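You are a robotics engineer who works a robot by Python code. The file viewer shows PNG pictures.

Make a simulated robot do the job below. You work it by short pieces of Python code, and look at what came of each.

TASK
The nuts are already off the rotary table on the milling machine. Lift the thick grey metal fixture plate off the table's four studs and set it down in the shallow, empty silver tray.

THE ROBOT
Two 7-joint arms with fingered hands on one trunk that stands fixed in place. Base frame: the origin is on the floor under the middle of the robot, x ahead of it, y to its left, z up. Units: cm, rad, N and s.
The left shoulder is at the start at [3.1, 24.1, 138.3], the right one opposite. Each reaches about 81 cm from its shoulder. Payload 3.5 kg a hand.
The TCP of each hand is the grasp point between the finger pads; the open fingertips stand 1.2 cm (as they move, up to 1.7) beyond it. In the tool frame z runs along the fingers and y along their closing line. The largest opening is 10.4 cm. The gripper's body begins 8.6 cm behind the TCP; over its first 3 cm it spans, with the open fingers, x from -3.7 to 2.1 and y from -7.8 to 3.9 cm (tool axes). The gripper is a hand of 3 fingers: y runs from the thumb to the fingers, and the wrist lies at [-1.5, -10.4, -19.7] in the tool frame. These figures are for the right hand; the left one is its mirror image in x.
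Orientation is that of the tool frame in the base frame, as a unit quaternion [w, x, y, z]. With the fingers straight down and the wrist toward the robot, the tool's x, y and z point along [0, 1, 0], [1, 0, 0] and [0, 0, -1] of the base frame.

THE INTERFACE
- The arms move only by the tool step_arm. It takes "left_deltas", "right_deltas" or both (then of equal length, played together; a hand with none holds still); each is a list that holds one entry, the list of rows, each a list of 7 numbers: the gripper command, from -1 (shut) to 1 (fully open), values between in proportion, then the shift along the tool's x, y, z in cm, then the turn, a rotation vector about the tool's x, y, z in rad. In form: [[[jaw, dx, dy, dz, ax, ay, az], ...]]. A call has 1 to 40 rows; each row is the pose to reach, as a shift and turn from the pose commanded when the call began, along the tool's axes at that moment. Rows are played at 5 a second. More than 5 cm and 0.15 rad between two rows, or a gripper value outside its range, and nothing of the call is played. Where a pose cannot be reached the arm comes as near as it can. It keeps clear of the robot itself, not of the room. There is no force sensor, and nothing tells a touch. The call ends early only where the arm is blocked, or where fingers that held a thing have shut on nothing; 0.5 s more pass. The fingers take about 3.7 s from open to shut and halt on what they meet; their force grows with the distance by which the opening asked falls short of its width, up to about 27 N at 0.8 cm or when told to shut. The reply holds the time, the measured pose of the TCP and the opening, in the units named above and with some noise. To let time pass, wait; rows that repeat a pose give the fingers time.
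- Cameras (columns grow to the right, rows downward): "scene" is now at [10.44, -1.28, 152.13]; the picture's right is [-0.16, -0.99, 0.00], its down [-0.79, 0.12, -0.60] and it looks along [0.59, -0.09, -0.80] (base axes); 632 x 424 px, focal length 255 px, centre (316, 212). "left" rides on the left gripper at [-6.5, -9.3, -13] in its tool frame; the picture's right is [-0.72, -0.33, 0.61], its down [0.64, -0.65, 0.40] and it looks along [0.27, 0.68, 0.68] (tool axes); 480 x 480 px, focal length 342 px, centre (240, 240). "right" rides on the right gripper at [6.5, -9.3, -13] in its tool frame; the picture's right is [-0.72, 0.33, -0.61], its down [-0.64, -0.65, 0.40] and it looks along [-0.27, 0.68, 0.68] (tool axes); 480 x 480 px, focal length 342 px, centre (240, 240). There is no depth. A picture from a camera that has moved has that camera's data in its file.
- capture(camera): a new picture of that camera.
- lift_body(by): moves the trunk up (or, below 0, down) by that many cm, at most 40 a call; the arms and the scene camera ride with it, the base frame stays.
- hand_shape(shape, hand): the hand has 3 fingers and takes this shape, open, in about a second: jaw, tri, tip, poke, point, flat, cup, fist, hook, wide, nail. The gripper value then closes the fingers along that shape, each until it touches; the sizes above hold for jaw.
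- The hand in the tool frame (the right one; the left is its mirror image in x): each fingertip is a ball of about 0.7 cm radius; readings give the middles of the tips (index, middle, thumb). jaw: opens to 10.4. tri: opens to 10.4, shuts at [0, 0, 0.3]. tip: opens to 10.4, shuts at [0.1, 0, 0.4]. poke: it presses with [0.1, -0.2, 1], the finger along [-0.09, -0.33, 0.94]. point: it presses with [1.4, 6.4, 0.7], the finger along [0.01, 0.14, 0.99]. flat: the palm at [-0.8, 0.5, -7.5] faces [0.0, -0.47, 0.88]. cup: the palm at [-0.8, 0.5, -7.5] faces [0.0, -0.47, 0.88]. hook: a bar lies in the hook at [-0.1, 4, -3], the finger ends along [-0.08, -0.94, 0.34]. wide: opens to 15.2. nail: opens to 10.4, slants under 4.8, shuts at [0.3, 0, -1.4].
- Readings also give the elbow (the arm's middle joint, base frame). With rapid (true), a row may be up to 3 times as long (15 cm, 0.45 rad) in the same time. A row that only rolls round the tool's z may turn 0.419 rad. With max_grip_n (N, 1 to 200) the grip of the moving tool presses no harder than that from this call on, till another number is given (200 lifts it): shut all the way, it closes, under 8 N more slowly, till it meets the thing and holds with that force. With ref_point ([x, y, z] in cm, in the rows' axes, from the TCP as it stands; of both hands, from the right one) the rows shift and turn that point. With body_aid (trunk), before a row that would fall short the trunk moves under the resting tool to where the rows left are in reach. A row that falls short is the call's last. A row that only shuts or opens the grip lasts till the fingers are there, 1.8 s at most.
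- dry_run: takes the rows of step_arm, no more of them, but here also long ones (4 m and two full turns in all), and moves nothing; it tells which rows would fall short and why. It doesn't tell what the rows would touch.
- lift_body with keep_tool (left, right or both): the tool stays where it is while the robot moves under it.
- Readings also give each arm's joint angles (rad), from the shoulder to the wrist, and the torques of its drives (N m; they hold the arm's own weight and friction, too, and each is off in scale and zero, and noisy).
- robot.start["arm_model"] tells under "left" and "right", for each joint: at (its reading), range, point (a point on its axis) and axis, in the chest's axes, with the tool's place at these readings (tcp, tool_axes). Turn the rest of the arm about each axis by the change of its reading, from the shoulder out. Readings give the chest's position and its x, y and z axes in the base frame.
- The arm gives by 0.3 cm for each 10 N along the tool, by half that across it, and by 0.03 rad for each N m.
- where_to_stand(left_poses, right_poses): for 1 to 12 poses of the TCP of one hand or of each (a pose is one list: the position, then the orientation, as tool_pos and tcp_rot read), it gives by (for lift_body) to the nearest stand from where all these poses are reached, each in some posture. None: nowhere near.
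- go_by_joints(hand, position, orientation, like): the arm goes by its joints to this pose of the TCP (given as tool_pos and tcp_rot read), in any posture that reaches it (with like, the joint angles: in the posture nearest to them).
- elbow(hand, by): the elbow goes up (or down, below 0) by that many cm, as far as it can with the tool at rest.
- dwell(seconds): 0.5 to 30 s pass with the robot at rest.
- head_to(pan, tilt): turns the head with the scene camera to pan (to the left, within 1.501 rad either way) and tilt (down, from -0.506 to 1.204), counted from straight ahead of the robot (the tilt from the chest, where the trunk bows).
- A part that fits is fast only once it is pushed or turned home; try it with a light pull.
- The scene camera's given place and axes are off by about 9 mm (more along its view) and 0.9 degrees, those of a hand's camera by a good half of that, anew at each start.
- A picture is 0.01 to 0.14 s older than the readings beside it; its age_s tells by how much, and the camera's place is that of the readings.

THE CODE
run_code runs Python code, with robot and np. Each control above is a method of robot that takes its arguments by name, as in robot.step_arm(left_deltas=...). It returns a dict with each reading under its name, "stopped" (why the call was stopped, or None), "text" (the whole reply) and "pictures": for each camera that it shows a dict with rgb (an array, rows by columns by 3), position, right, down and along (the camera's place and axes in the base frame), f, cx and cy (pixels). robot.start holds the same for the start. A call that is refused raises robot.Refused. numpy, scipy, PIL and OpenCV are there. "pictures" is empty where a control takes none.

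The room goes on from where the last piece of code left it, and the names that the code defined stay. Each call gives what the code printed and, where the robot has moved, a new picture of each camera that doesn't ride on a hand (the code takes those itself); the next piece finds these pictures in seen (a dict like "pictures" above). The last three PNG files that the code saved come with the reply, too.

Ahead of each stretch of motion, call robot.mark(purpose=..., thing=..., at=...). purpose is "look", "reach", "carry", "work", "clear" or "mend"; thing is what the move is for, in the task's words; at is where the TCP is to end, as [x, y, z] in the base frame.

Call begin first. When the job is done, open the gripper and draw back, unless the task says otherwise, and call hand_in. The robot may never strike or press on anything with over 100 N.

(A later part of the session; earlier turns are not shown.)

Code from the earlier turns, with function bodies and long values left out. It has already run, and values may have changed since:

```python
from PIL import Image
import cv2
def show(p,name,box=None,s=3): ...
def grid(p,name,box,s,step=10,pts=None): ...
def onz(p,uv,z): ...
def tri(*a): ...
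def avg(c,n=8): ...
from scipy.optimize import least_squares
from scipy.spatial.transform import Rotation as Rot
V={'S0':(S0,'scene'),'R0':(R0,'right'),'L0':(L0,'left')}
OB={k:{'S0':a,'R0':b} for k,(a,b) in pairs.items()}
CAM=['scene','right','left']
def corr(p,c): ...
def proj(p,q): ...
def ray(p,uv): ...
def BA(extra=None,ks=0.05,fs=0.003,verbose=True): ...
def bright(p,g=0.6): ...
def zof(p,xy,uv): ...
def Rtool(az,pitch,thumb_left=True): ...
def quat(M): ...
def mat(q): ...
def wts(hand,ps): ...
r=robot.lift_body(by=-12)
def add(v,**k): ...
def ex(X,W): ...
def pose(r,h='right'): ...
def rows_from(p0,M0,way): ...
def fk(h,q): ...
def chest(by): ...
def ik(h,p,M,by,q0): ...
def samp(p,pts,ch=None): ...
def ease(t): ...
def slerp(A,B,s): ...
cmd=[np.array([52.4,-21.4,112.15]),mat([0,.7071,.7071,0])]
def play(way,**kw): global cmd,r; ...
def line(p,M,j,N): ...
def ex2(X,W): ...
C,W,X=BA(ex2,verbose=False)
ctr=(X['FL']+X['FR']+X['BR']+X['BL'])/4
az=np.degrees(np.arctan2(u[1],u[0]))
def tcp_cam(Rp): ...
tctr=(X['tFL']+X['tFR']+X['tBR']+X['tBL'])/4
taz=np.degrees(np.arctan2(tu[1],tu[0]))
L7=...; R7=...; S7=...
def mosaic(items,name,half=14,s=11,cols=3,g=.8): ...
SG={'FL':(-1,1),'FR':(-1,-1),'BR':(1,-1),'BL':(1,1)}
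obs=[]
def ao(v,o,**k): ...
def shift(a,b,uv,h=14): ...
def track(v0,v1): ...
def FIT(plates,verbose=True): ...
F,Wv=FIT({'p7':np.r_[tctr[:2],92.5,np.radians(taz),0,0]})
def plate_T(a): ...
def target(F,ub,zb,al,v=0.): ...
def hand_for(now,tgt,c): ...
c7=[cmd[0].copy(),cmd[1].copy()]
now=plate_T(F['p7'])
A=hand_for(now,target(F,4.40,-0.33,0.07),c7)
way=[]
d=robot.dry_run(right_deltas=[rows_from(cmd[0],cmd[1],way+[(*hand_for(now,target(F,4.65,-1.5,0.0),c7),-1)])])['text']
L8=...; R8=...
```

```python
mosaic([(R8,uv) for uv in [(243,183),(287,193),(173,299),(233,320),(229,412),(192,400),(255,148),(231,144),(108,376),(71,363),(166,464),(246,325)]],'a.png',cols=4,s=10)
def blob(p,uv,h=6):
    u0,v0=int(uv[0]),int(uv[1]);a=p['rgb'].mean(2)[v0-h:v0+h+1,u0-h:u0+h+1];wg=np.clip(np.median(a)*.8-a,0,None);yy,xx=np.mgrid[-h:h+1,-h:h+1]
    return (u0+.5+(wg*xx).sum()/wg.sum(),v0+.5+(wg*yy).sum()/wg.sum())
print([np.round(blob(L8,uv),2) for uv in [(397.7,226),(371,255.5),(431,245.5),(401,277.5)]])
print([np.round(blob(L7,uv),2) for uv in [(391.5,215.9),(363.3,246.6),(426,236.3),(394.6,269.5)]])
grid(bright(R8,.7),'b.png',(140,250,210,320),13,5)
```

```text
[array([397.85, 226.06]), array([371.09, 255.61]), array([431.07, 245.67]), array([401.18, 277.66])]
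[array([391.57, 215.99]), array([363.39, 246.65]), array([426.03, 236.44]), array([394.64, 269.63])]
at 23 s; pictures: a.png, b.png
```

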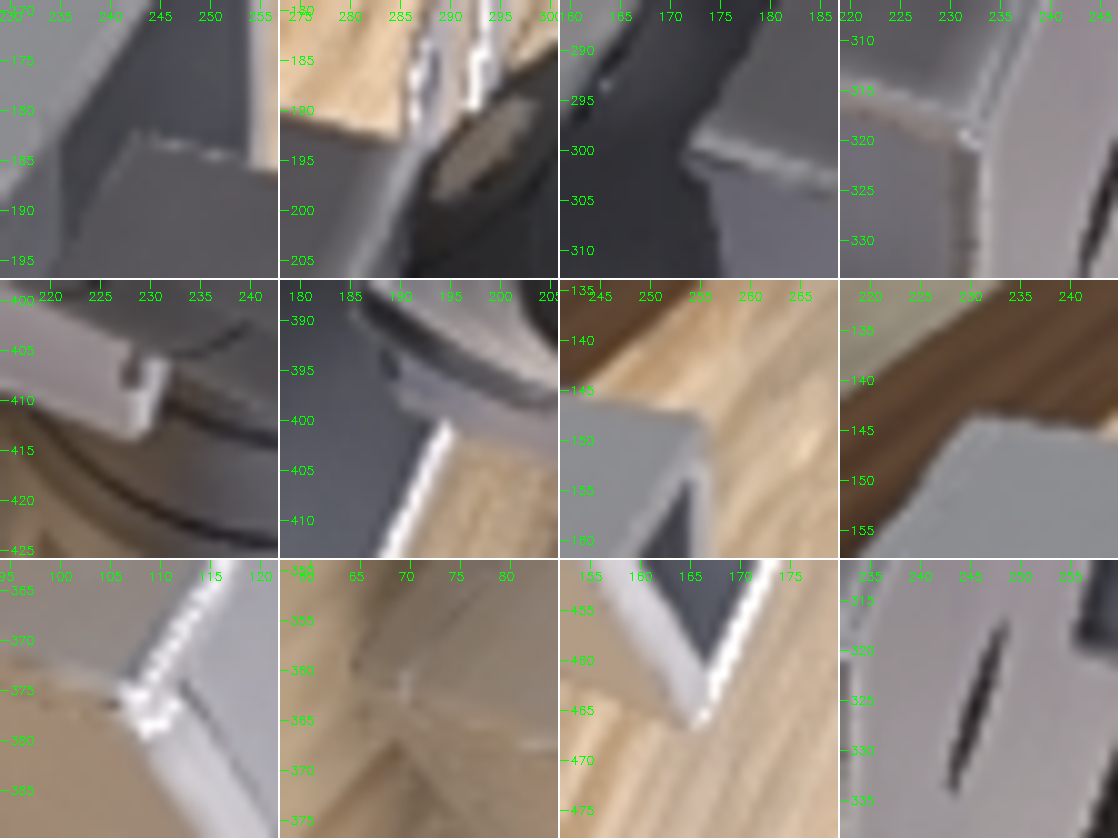

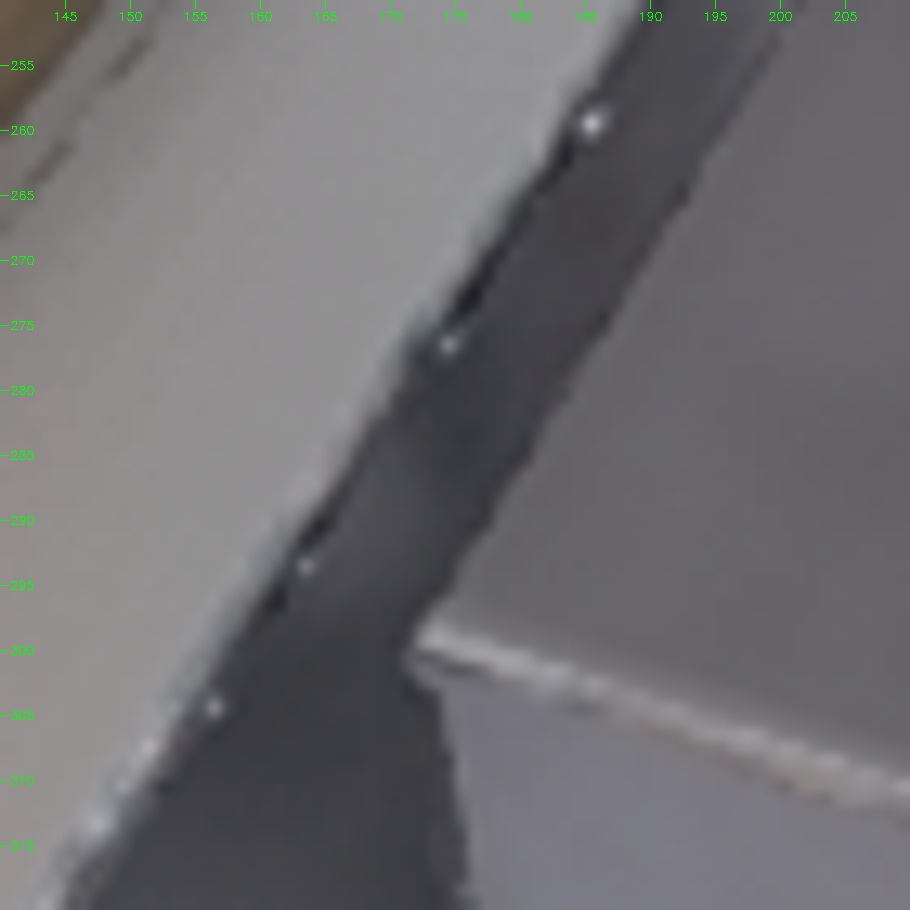

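```python
ao('R8','p8',FLb=(242.3,182.4),FL=(288.5,193.5),FRb=(171,299.8),FR=(233.5,320.2),BR=(229.2,414.6),BRb=(189,399.3),FRh=(245.7,325.6),FLh=(273.5,255.5))
ao('R8','t',FL=(255.6,147.3),FLb=(230.2,143.2),FR=(105.7,376),FRb=(67,362.5),BR=(165.7,467.5),FRi=(112.3,374.3),BRi=(166.7,461.3),FLi=(254,152.7))
ao('L8','p8',BL=(353.6,256),BR=(396.8,207.5),BRh=(397.8,226.0),BLh=(371.0,255.55),FRh=(431.05,245.55),FLh=(401.15,277.55))
ao('L8','t',BR=(419.5,193.7),BL=(341,279.2),FL=(405,336.3))
ao('S8','p8',BL=(215.2,180.4),FLb=(221.4,211),FRb=(251.2,203.3));ao('S8','t',FL=(209.4,214.7),FR=(264.4,201),BL=(205.7,187))
track('L1','L8');track('S1','S8')
F,Wv=FIT({'p7':F['p7'],'p8':F['p7']+[0,0,-2.3,0,0,.05]})
```

```text
cost 76.58087915451128
pd [9.309 7.501 2.342 0.698 0.255 4.434] [0.051 0.032 0.016 0.026 0.023 0.026]
td [ 9.918 13.827  1.426  0.213] [0.045 0.054 0.024 0.013]
t [61.132 13.024 87.643  0.189] [0.124 0.167 0.219 0.003]
p0 [ 70.607 -22.004 107.105  -0.479] [0.182 0.113 0.223 0.005]
right [-0.5   -0.003 -0.116 -0.012  0.007 -0.014  0.003  0.   ] [0.164 0.09  0.205 0.002 0.002 0.002 0.004 0.002]
p7 [6.1246e+01 1.2988e+01 9.2292e+01 1.8600e-01 7.0000e-03 2.1000e-02] [0.126 0.168 0.212 0.004 0.004 0.004]
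p8 [ 6.1180e+01  1.3059e+01  9.0020e+01  1.9300e-01 -2.0000e-03  6.8000e-02] [0.125 0.168 0.215 0.004 0.004 0.004]
bottom corners in tray frame FL FR BR BL
 [[-4.76  3.75  0.35]
 [-4.74 -3.75  0.36]
 [ 4.55 -3.71 -0.27]
 [ 4.52  3.79 -0.28]] 
 [0.05 0.04 0.03 0.04 0.03 0.03 0.04 0.03 0.03 0.04 0.03 0.04] inner half 4.7457628364987485
[('R8', 'p8', 'FLb', [-0.1, -0.0]), ('R8', 'p8', 'FL', [-0.7, -0.0]), ('R8', 'p8', 'FRb', [-0.0, -0.3]), ('R8', 'p8', 'FR', [0.1, 0.3]), ('R8', 'p8', 'BR', [-0.0, 0.1]), ('R8', 'p8', 'BRb', [-0.1, -0.7]), ('R8', 'p8', 'FRh', [0.4, -0.2]), ('R8', 'p8', 'FLh', [0.1, -0.3]), ('R8', 't', 'FL', [-0.4, 0.3]), ('R8', 't', 'FLb', [1.1, 0.7]), ('R8', 't', 'FR', [0.1, 1.1]), ('R8', 't', 'FRb', [-1.4, -0.9]), ('R8', 't', 'BR', [0.3, 0.1]), ('R8', 't', 'FRi', [0.0, -0.7]), ('R8', 't', 'BRi', [0.7, 0.3]), ('R8', 't', 'FLi', [-0.0, 0.1]), ('L8', 'p8', 'BL', [-0.3, -0.0]), ('L8', 'p8', 'BR', [0.3, 0.0]), ('L8', 'p8', 'BRh', [0.1, 0.1]), ('L8', 'p8', 'BLh', [0.0, -0.1]), ('L8', 'p8', 'FRh', [0.0, -0.0]), ('L8', 'p8', 'FLh', [-0.1, -0.1]), ('L8', 't', 'BR', [0.0, 0.4]), ('L8', 't', 'BL', [0.2, 0.2]), ('L8', 't', 'FL', [0.0, 0.1]), ('S8', 'p8', 'BL', [0.0, -0.4]), ('S8', 'p8', 'FLb', [0.3, -0.4]), ('S8', 'p8', 'FRb', [0.3, -0.6]), ('S8', 't', 'FL', [-0.2, 0.7]), ('S8', 't', 'FR', [-0.3, 0.1]), ('S8', 't', 'BL', [-0.0, 0.3])]
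at 23 s; pictures: none, as the robot has not moved
```

```python
c8=[cmd[0].copy(),cmd[1].copy()];now=plate_T(F['p8'])
steps=[(4.60,-.29,.066),(4.68,-.32,.06),(4.70,-.36,.047),(4.70,-.42,.03),(4.70,-.5,.014),(4.69,-.6,.004),(4.68,-.68,0)]
play([(*hand_for(now,target(F,*s),c8),-1) for s in steps])
R9=avg('right');S9=avg('scene');L9=avg('left');V.update(R9=(R9,'right'),L9=(L9,'left'),S9=(S9,'scene'))
grid(bright(R9,.8),'a.png',(60,130,310,480),3,10);grid(L9,'b.png',(335,185,455,305),8,10);grid(S9,'c.png',(190,130,310,235),8,10)
```

```text
stopped None t 25.3 pos [60.62 12.8  88.42] err [ 0.09 -0.01 -0.13] rot err(base) [0.0019 0.0021 0.0001] open 6.74 [[0.54, 4.5, 0.49], [-0.96, 4.55, 0.42], [0.18, -4.04, 0.29]]
[1.096, -0.038, -1.461, 0.867, 1.086, -0.267, -1.157] [21.52, -7.03, 5.21, 4.1, 0.06, 1.51, -0.17] [30.62, -20.47, 110.75] [3.16, -0.04, 126.38]
at 25 s; pictures: scene, a.png, b.png, c.png
```

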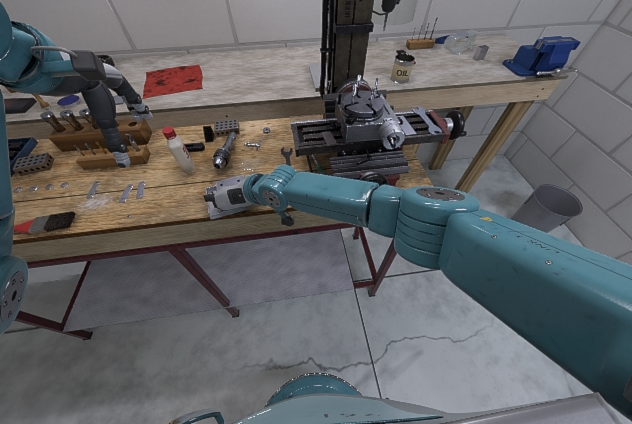

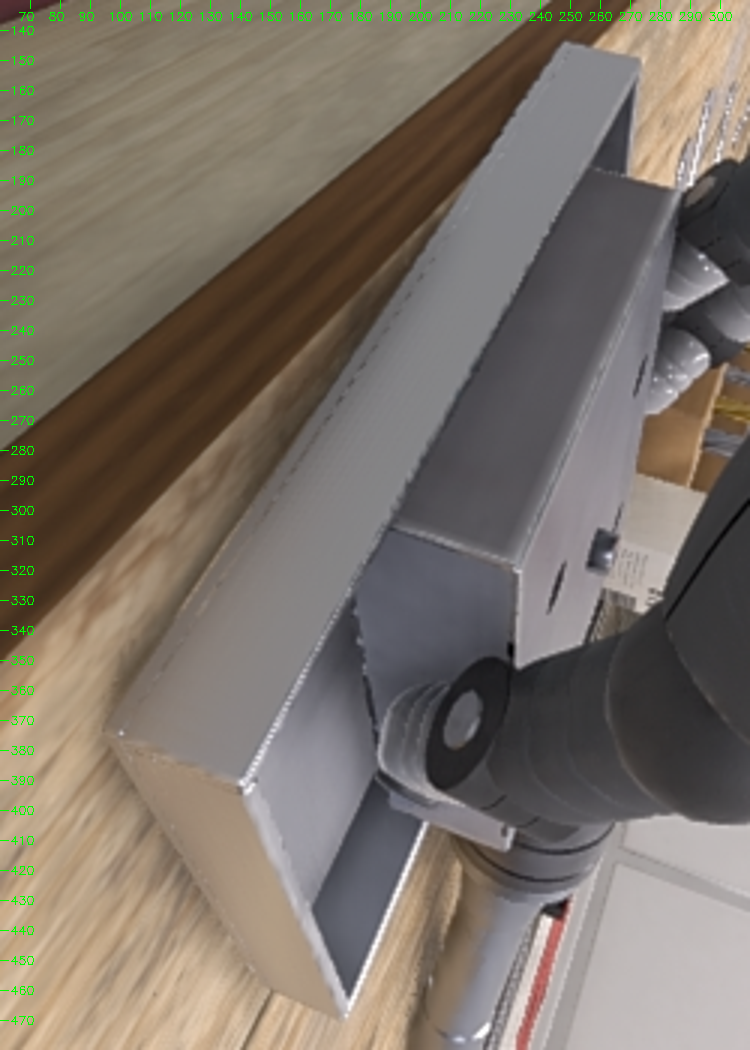

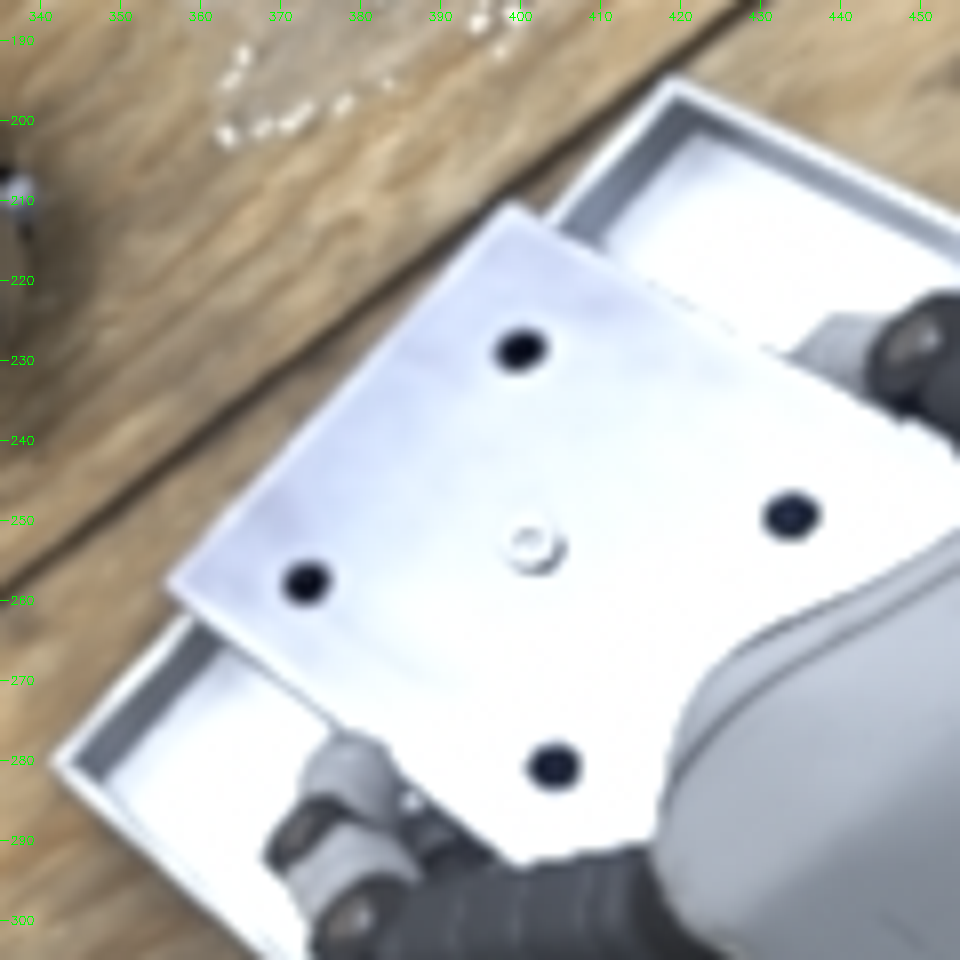

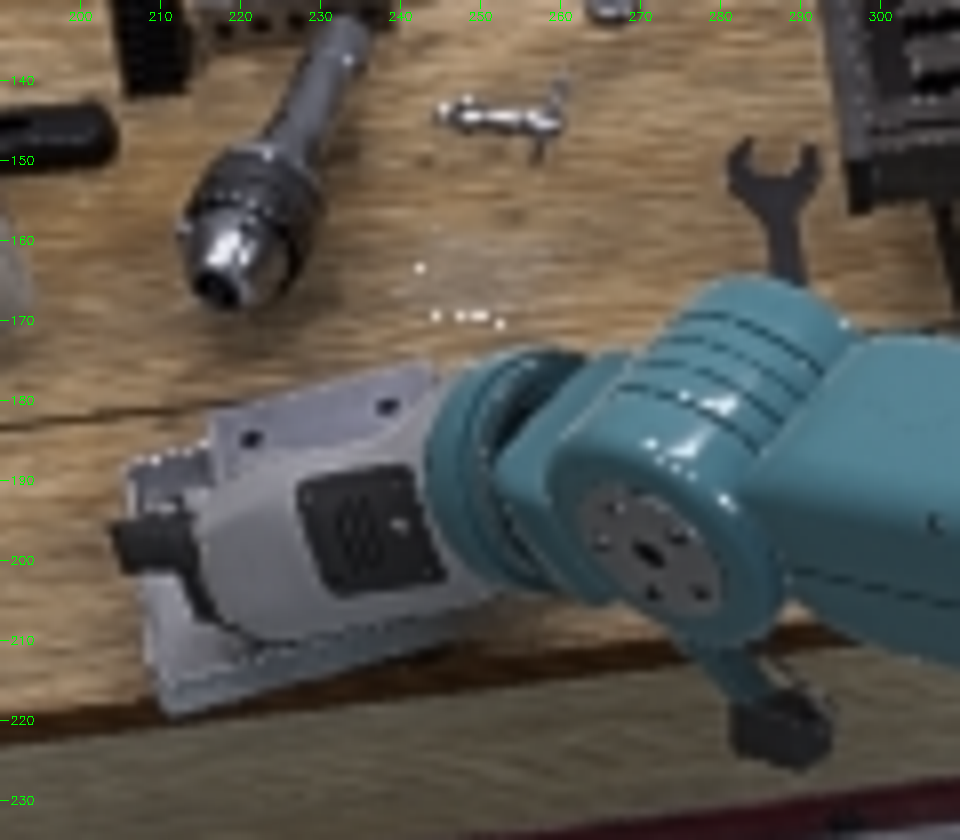

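```python
play(line(cmd[0]+[0,0,-0.7],cmd[1],-1,5))
R10=avg('right');L10=avg('left')
grid(bright(R10,.8),'a.png',(60,130,310,480),3,10);grid(L10,'b.png',(335,185,455,305),8,10)
```

```text
stopped None t 26.4 pos [60.56 12.91 87.84] err [ 0.03  0.1  -0.01] rot err(base) [ 0.0044 -0.0049  0.0011] open 6.74 [[0.54, 4.5, 0.49], [-0.96, 4.55, 0.42], [0.18, -4.04, 0.29]]
[1.098, -0.051, -1.48, 0.833, 1.148, -0.243, -1.21] [20.49, -6.59, 5.06, 3.03, 0.13, 1.37, -0.09] [30.55, -19.83, 110.71] [3.14, -0.05, 126.38]
at 26 s; pictures: scene, a.png, b.png
```

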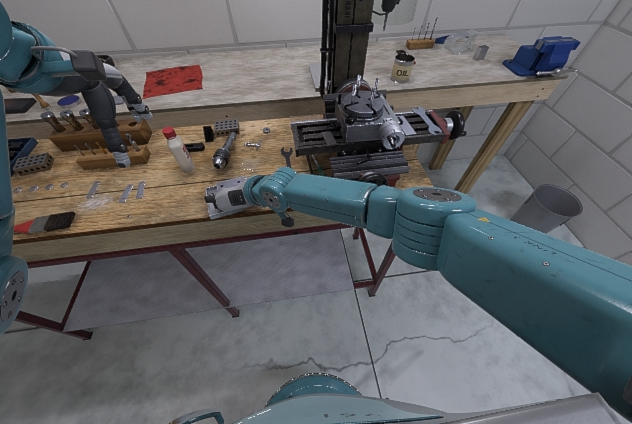

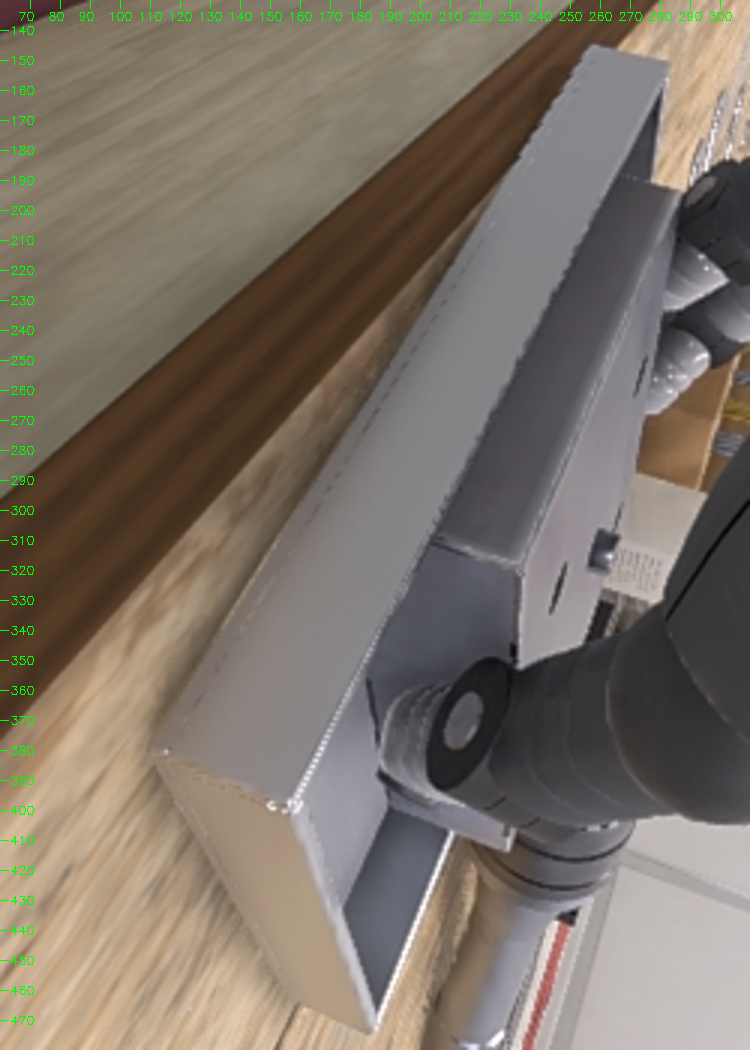

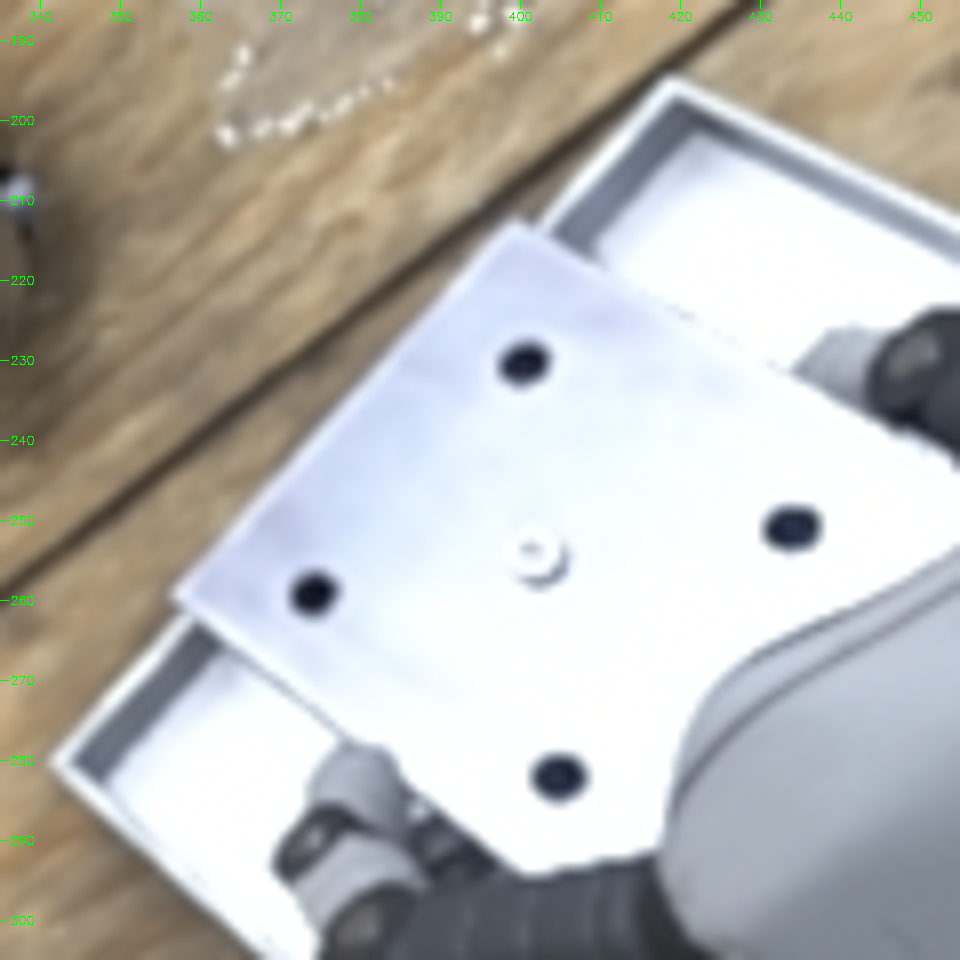

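```python
END=cmd[0]+np.array([-9,-8,14.])
robot.mark(purpose='clear',thing='fixture plate',at=END.round(1).tolist())
p1=cmd[0].copy();M1=cmd[1]
play([(p1,M1,0.72),(p1,M1,0.72)])
if r['right_opening']>8.3:
    B=[p1,p1+[0,0,6],p1+[-3,-2,10],END];way=[];N=14
    for i in range(1,N+1):
        t=ease(i/N);q=(1-t)**3*B[0]+3*t*(1-t)**2*B[1]+3*t*t*(1-t)*B[2]+t**3*B[3]
        way.append((q,M1,0.72+0.28*np.clip((q[2]-p1[2]-2.5)/6,0,1)))
    play(way)
R11=avg('right');L11=avg('left');S11=avg('scene')
show(L11,'a.png',None,2);grid(S11,'b.png',(170,60,470,240),3.6,20);show(R11,'c.png',None,2)
```

```text
stopped None t 27.8 pos [60.62 12.83 87.76] err [ 0.09  0.02 -0.09] rot err(base) [ 0.0044 -0.0049  0.0011] open 9.34 [[0.59, 5.86, 0.23], [-1.04, 5.21, 0.44], [0.05, -5.25, 0.32]]
[1.096, -0.051, -1.482, 0.831, 1.155, -0.239, -1.216] [17.89, -4.38, 4.21, 2.62, 0.01, 0.64, -0.08] [30.86, -19.78, 110.59] [3.11, -0.04, 126.38]
stopped None t 31.1 pos [ 51.51   4.71 101.92] err [-0.02 -0.1   0.07] rot err(base) [ 0.0017 -0.0051  0.002 ] open 9.62 [[0.62, 5.93, 0.26], [-1.1, 5.84, 0.41], [0.04, -5.86, 0.23]]
[1.052, 0.417, -1.216, 1.864, 0.654, -0.812, -0.66] [15.54, -2.54, 6.0, 3.06, -0.16, 0.83, -0.09] [29.28, -33.67, 110.85] [3.11, -0.05, 126.38]
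at 42 s; pictures: scene, a.png, b.png, c.png
```

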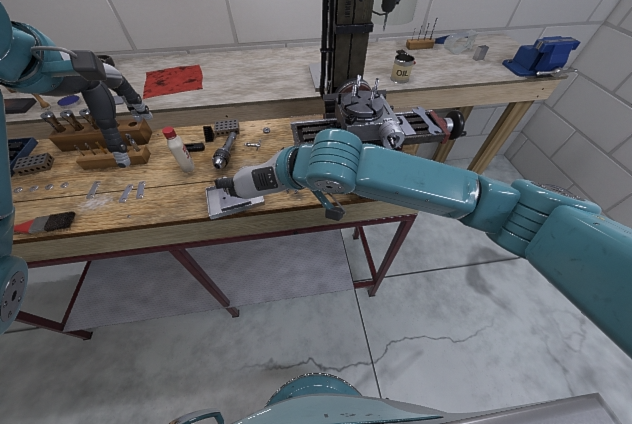

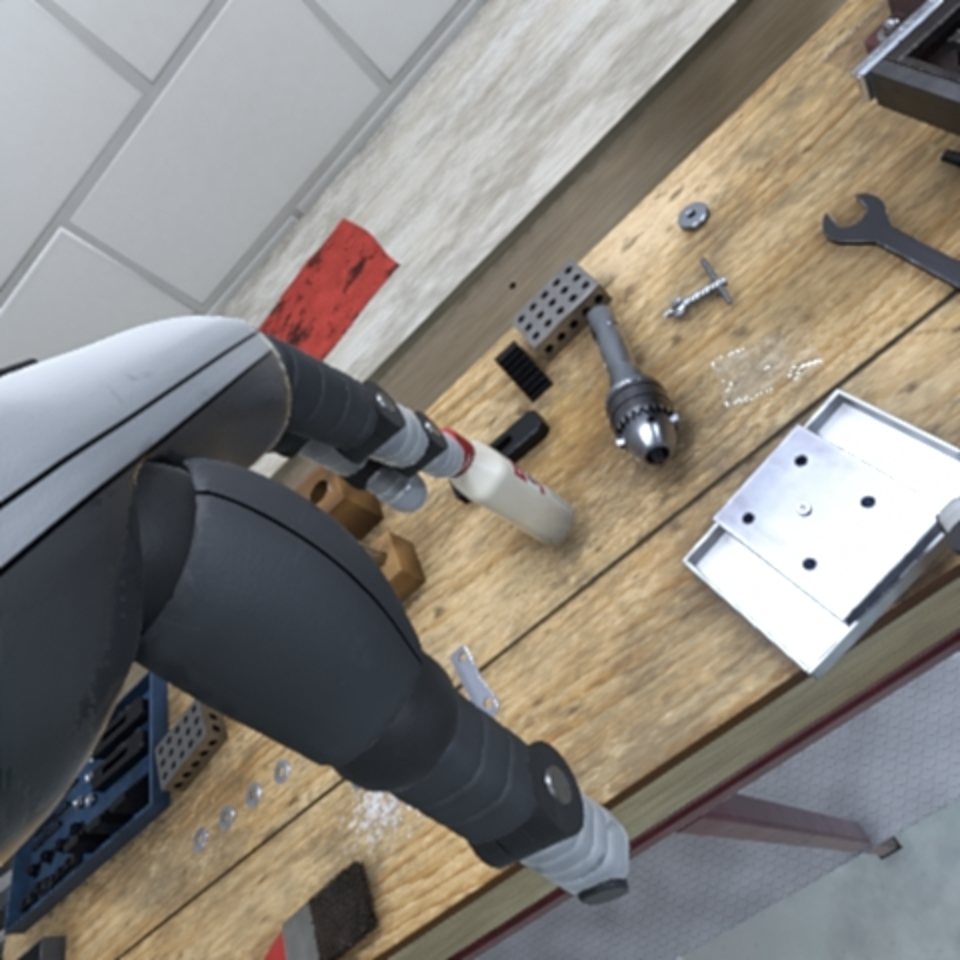

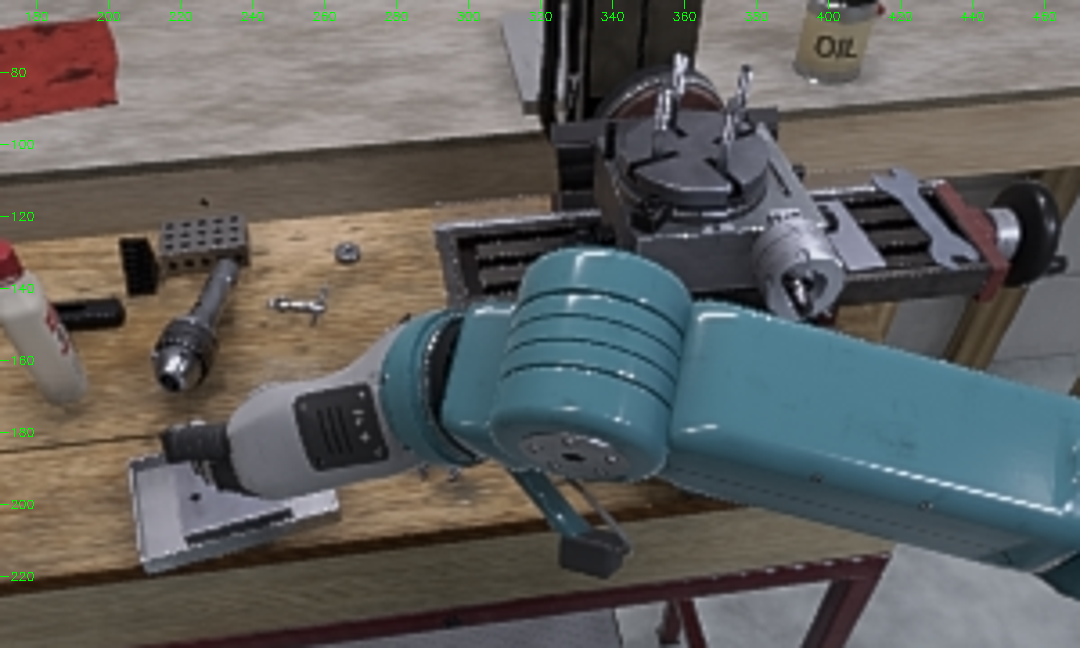

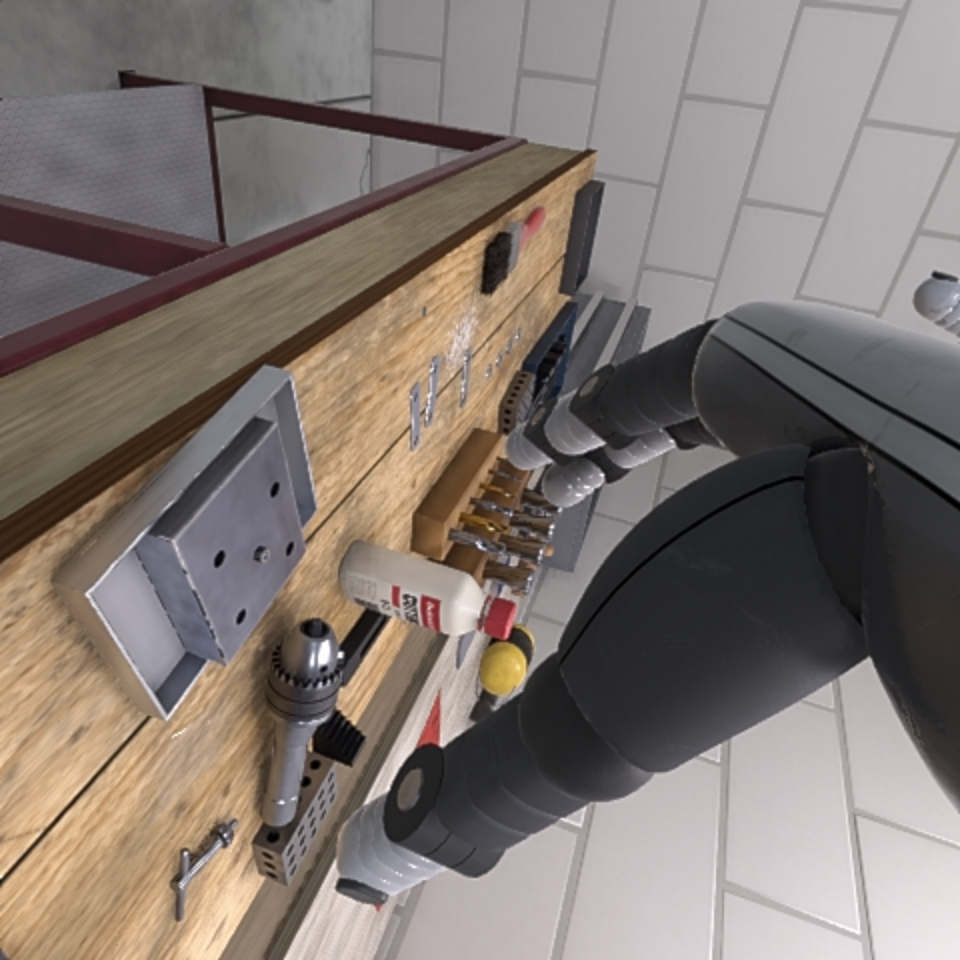

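Request:
hand_in()

```text
Handed in.
```

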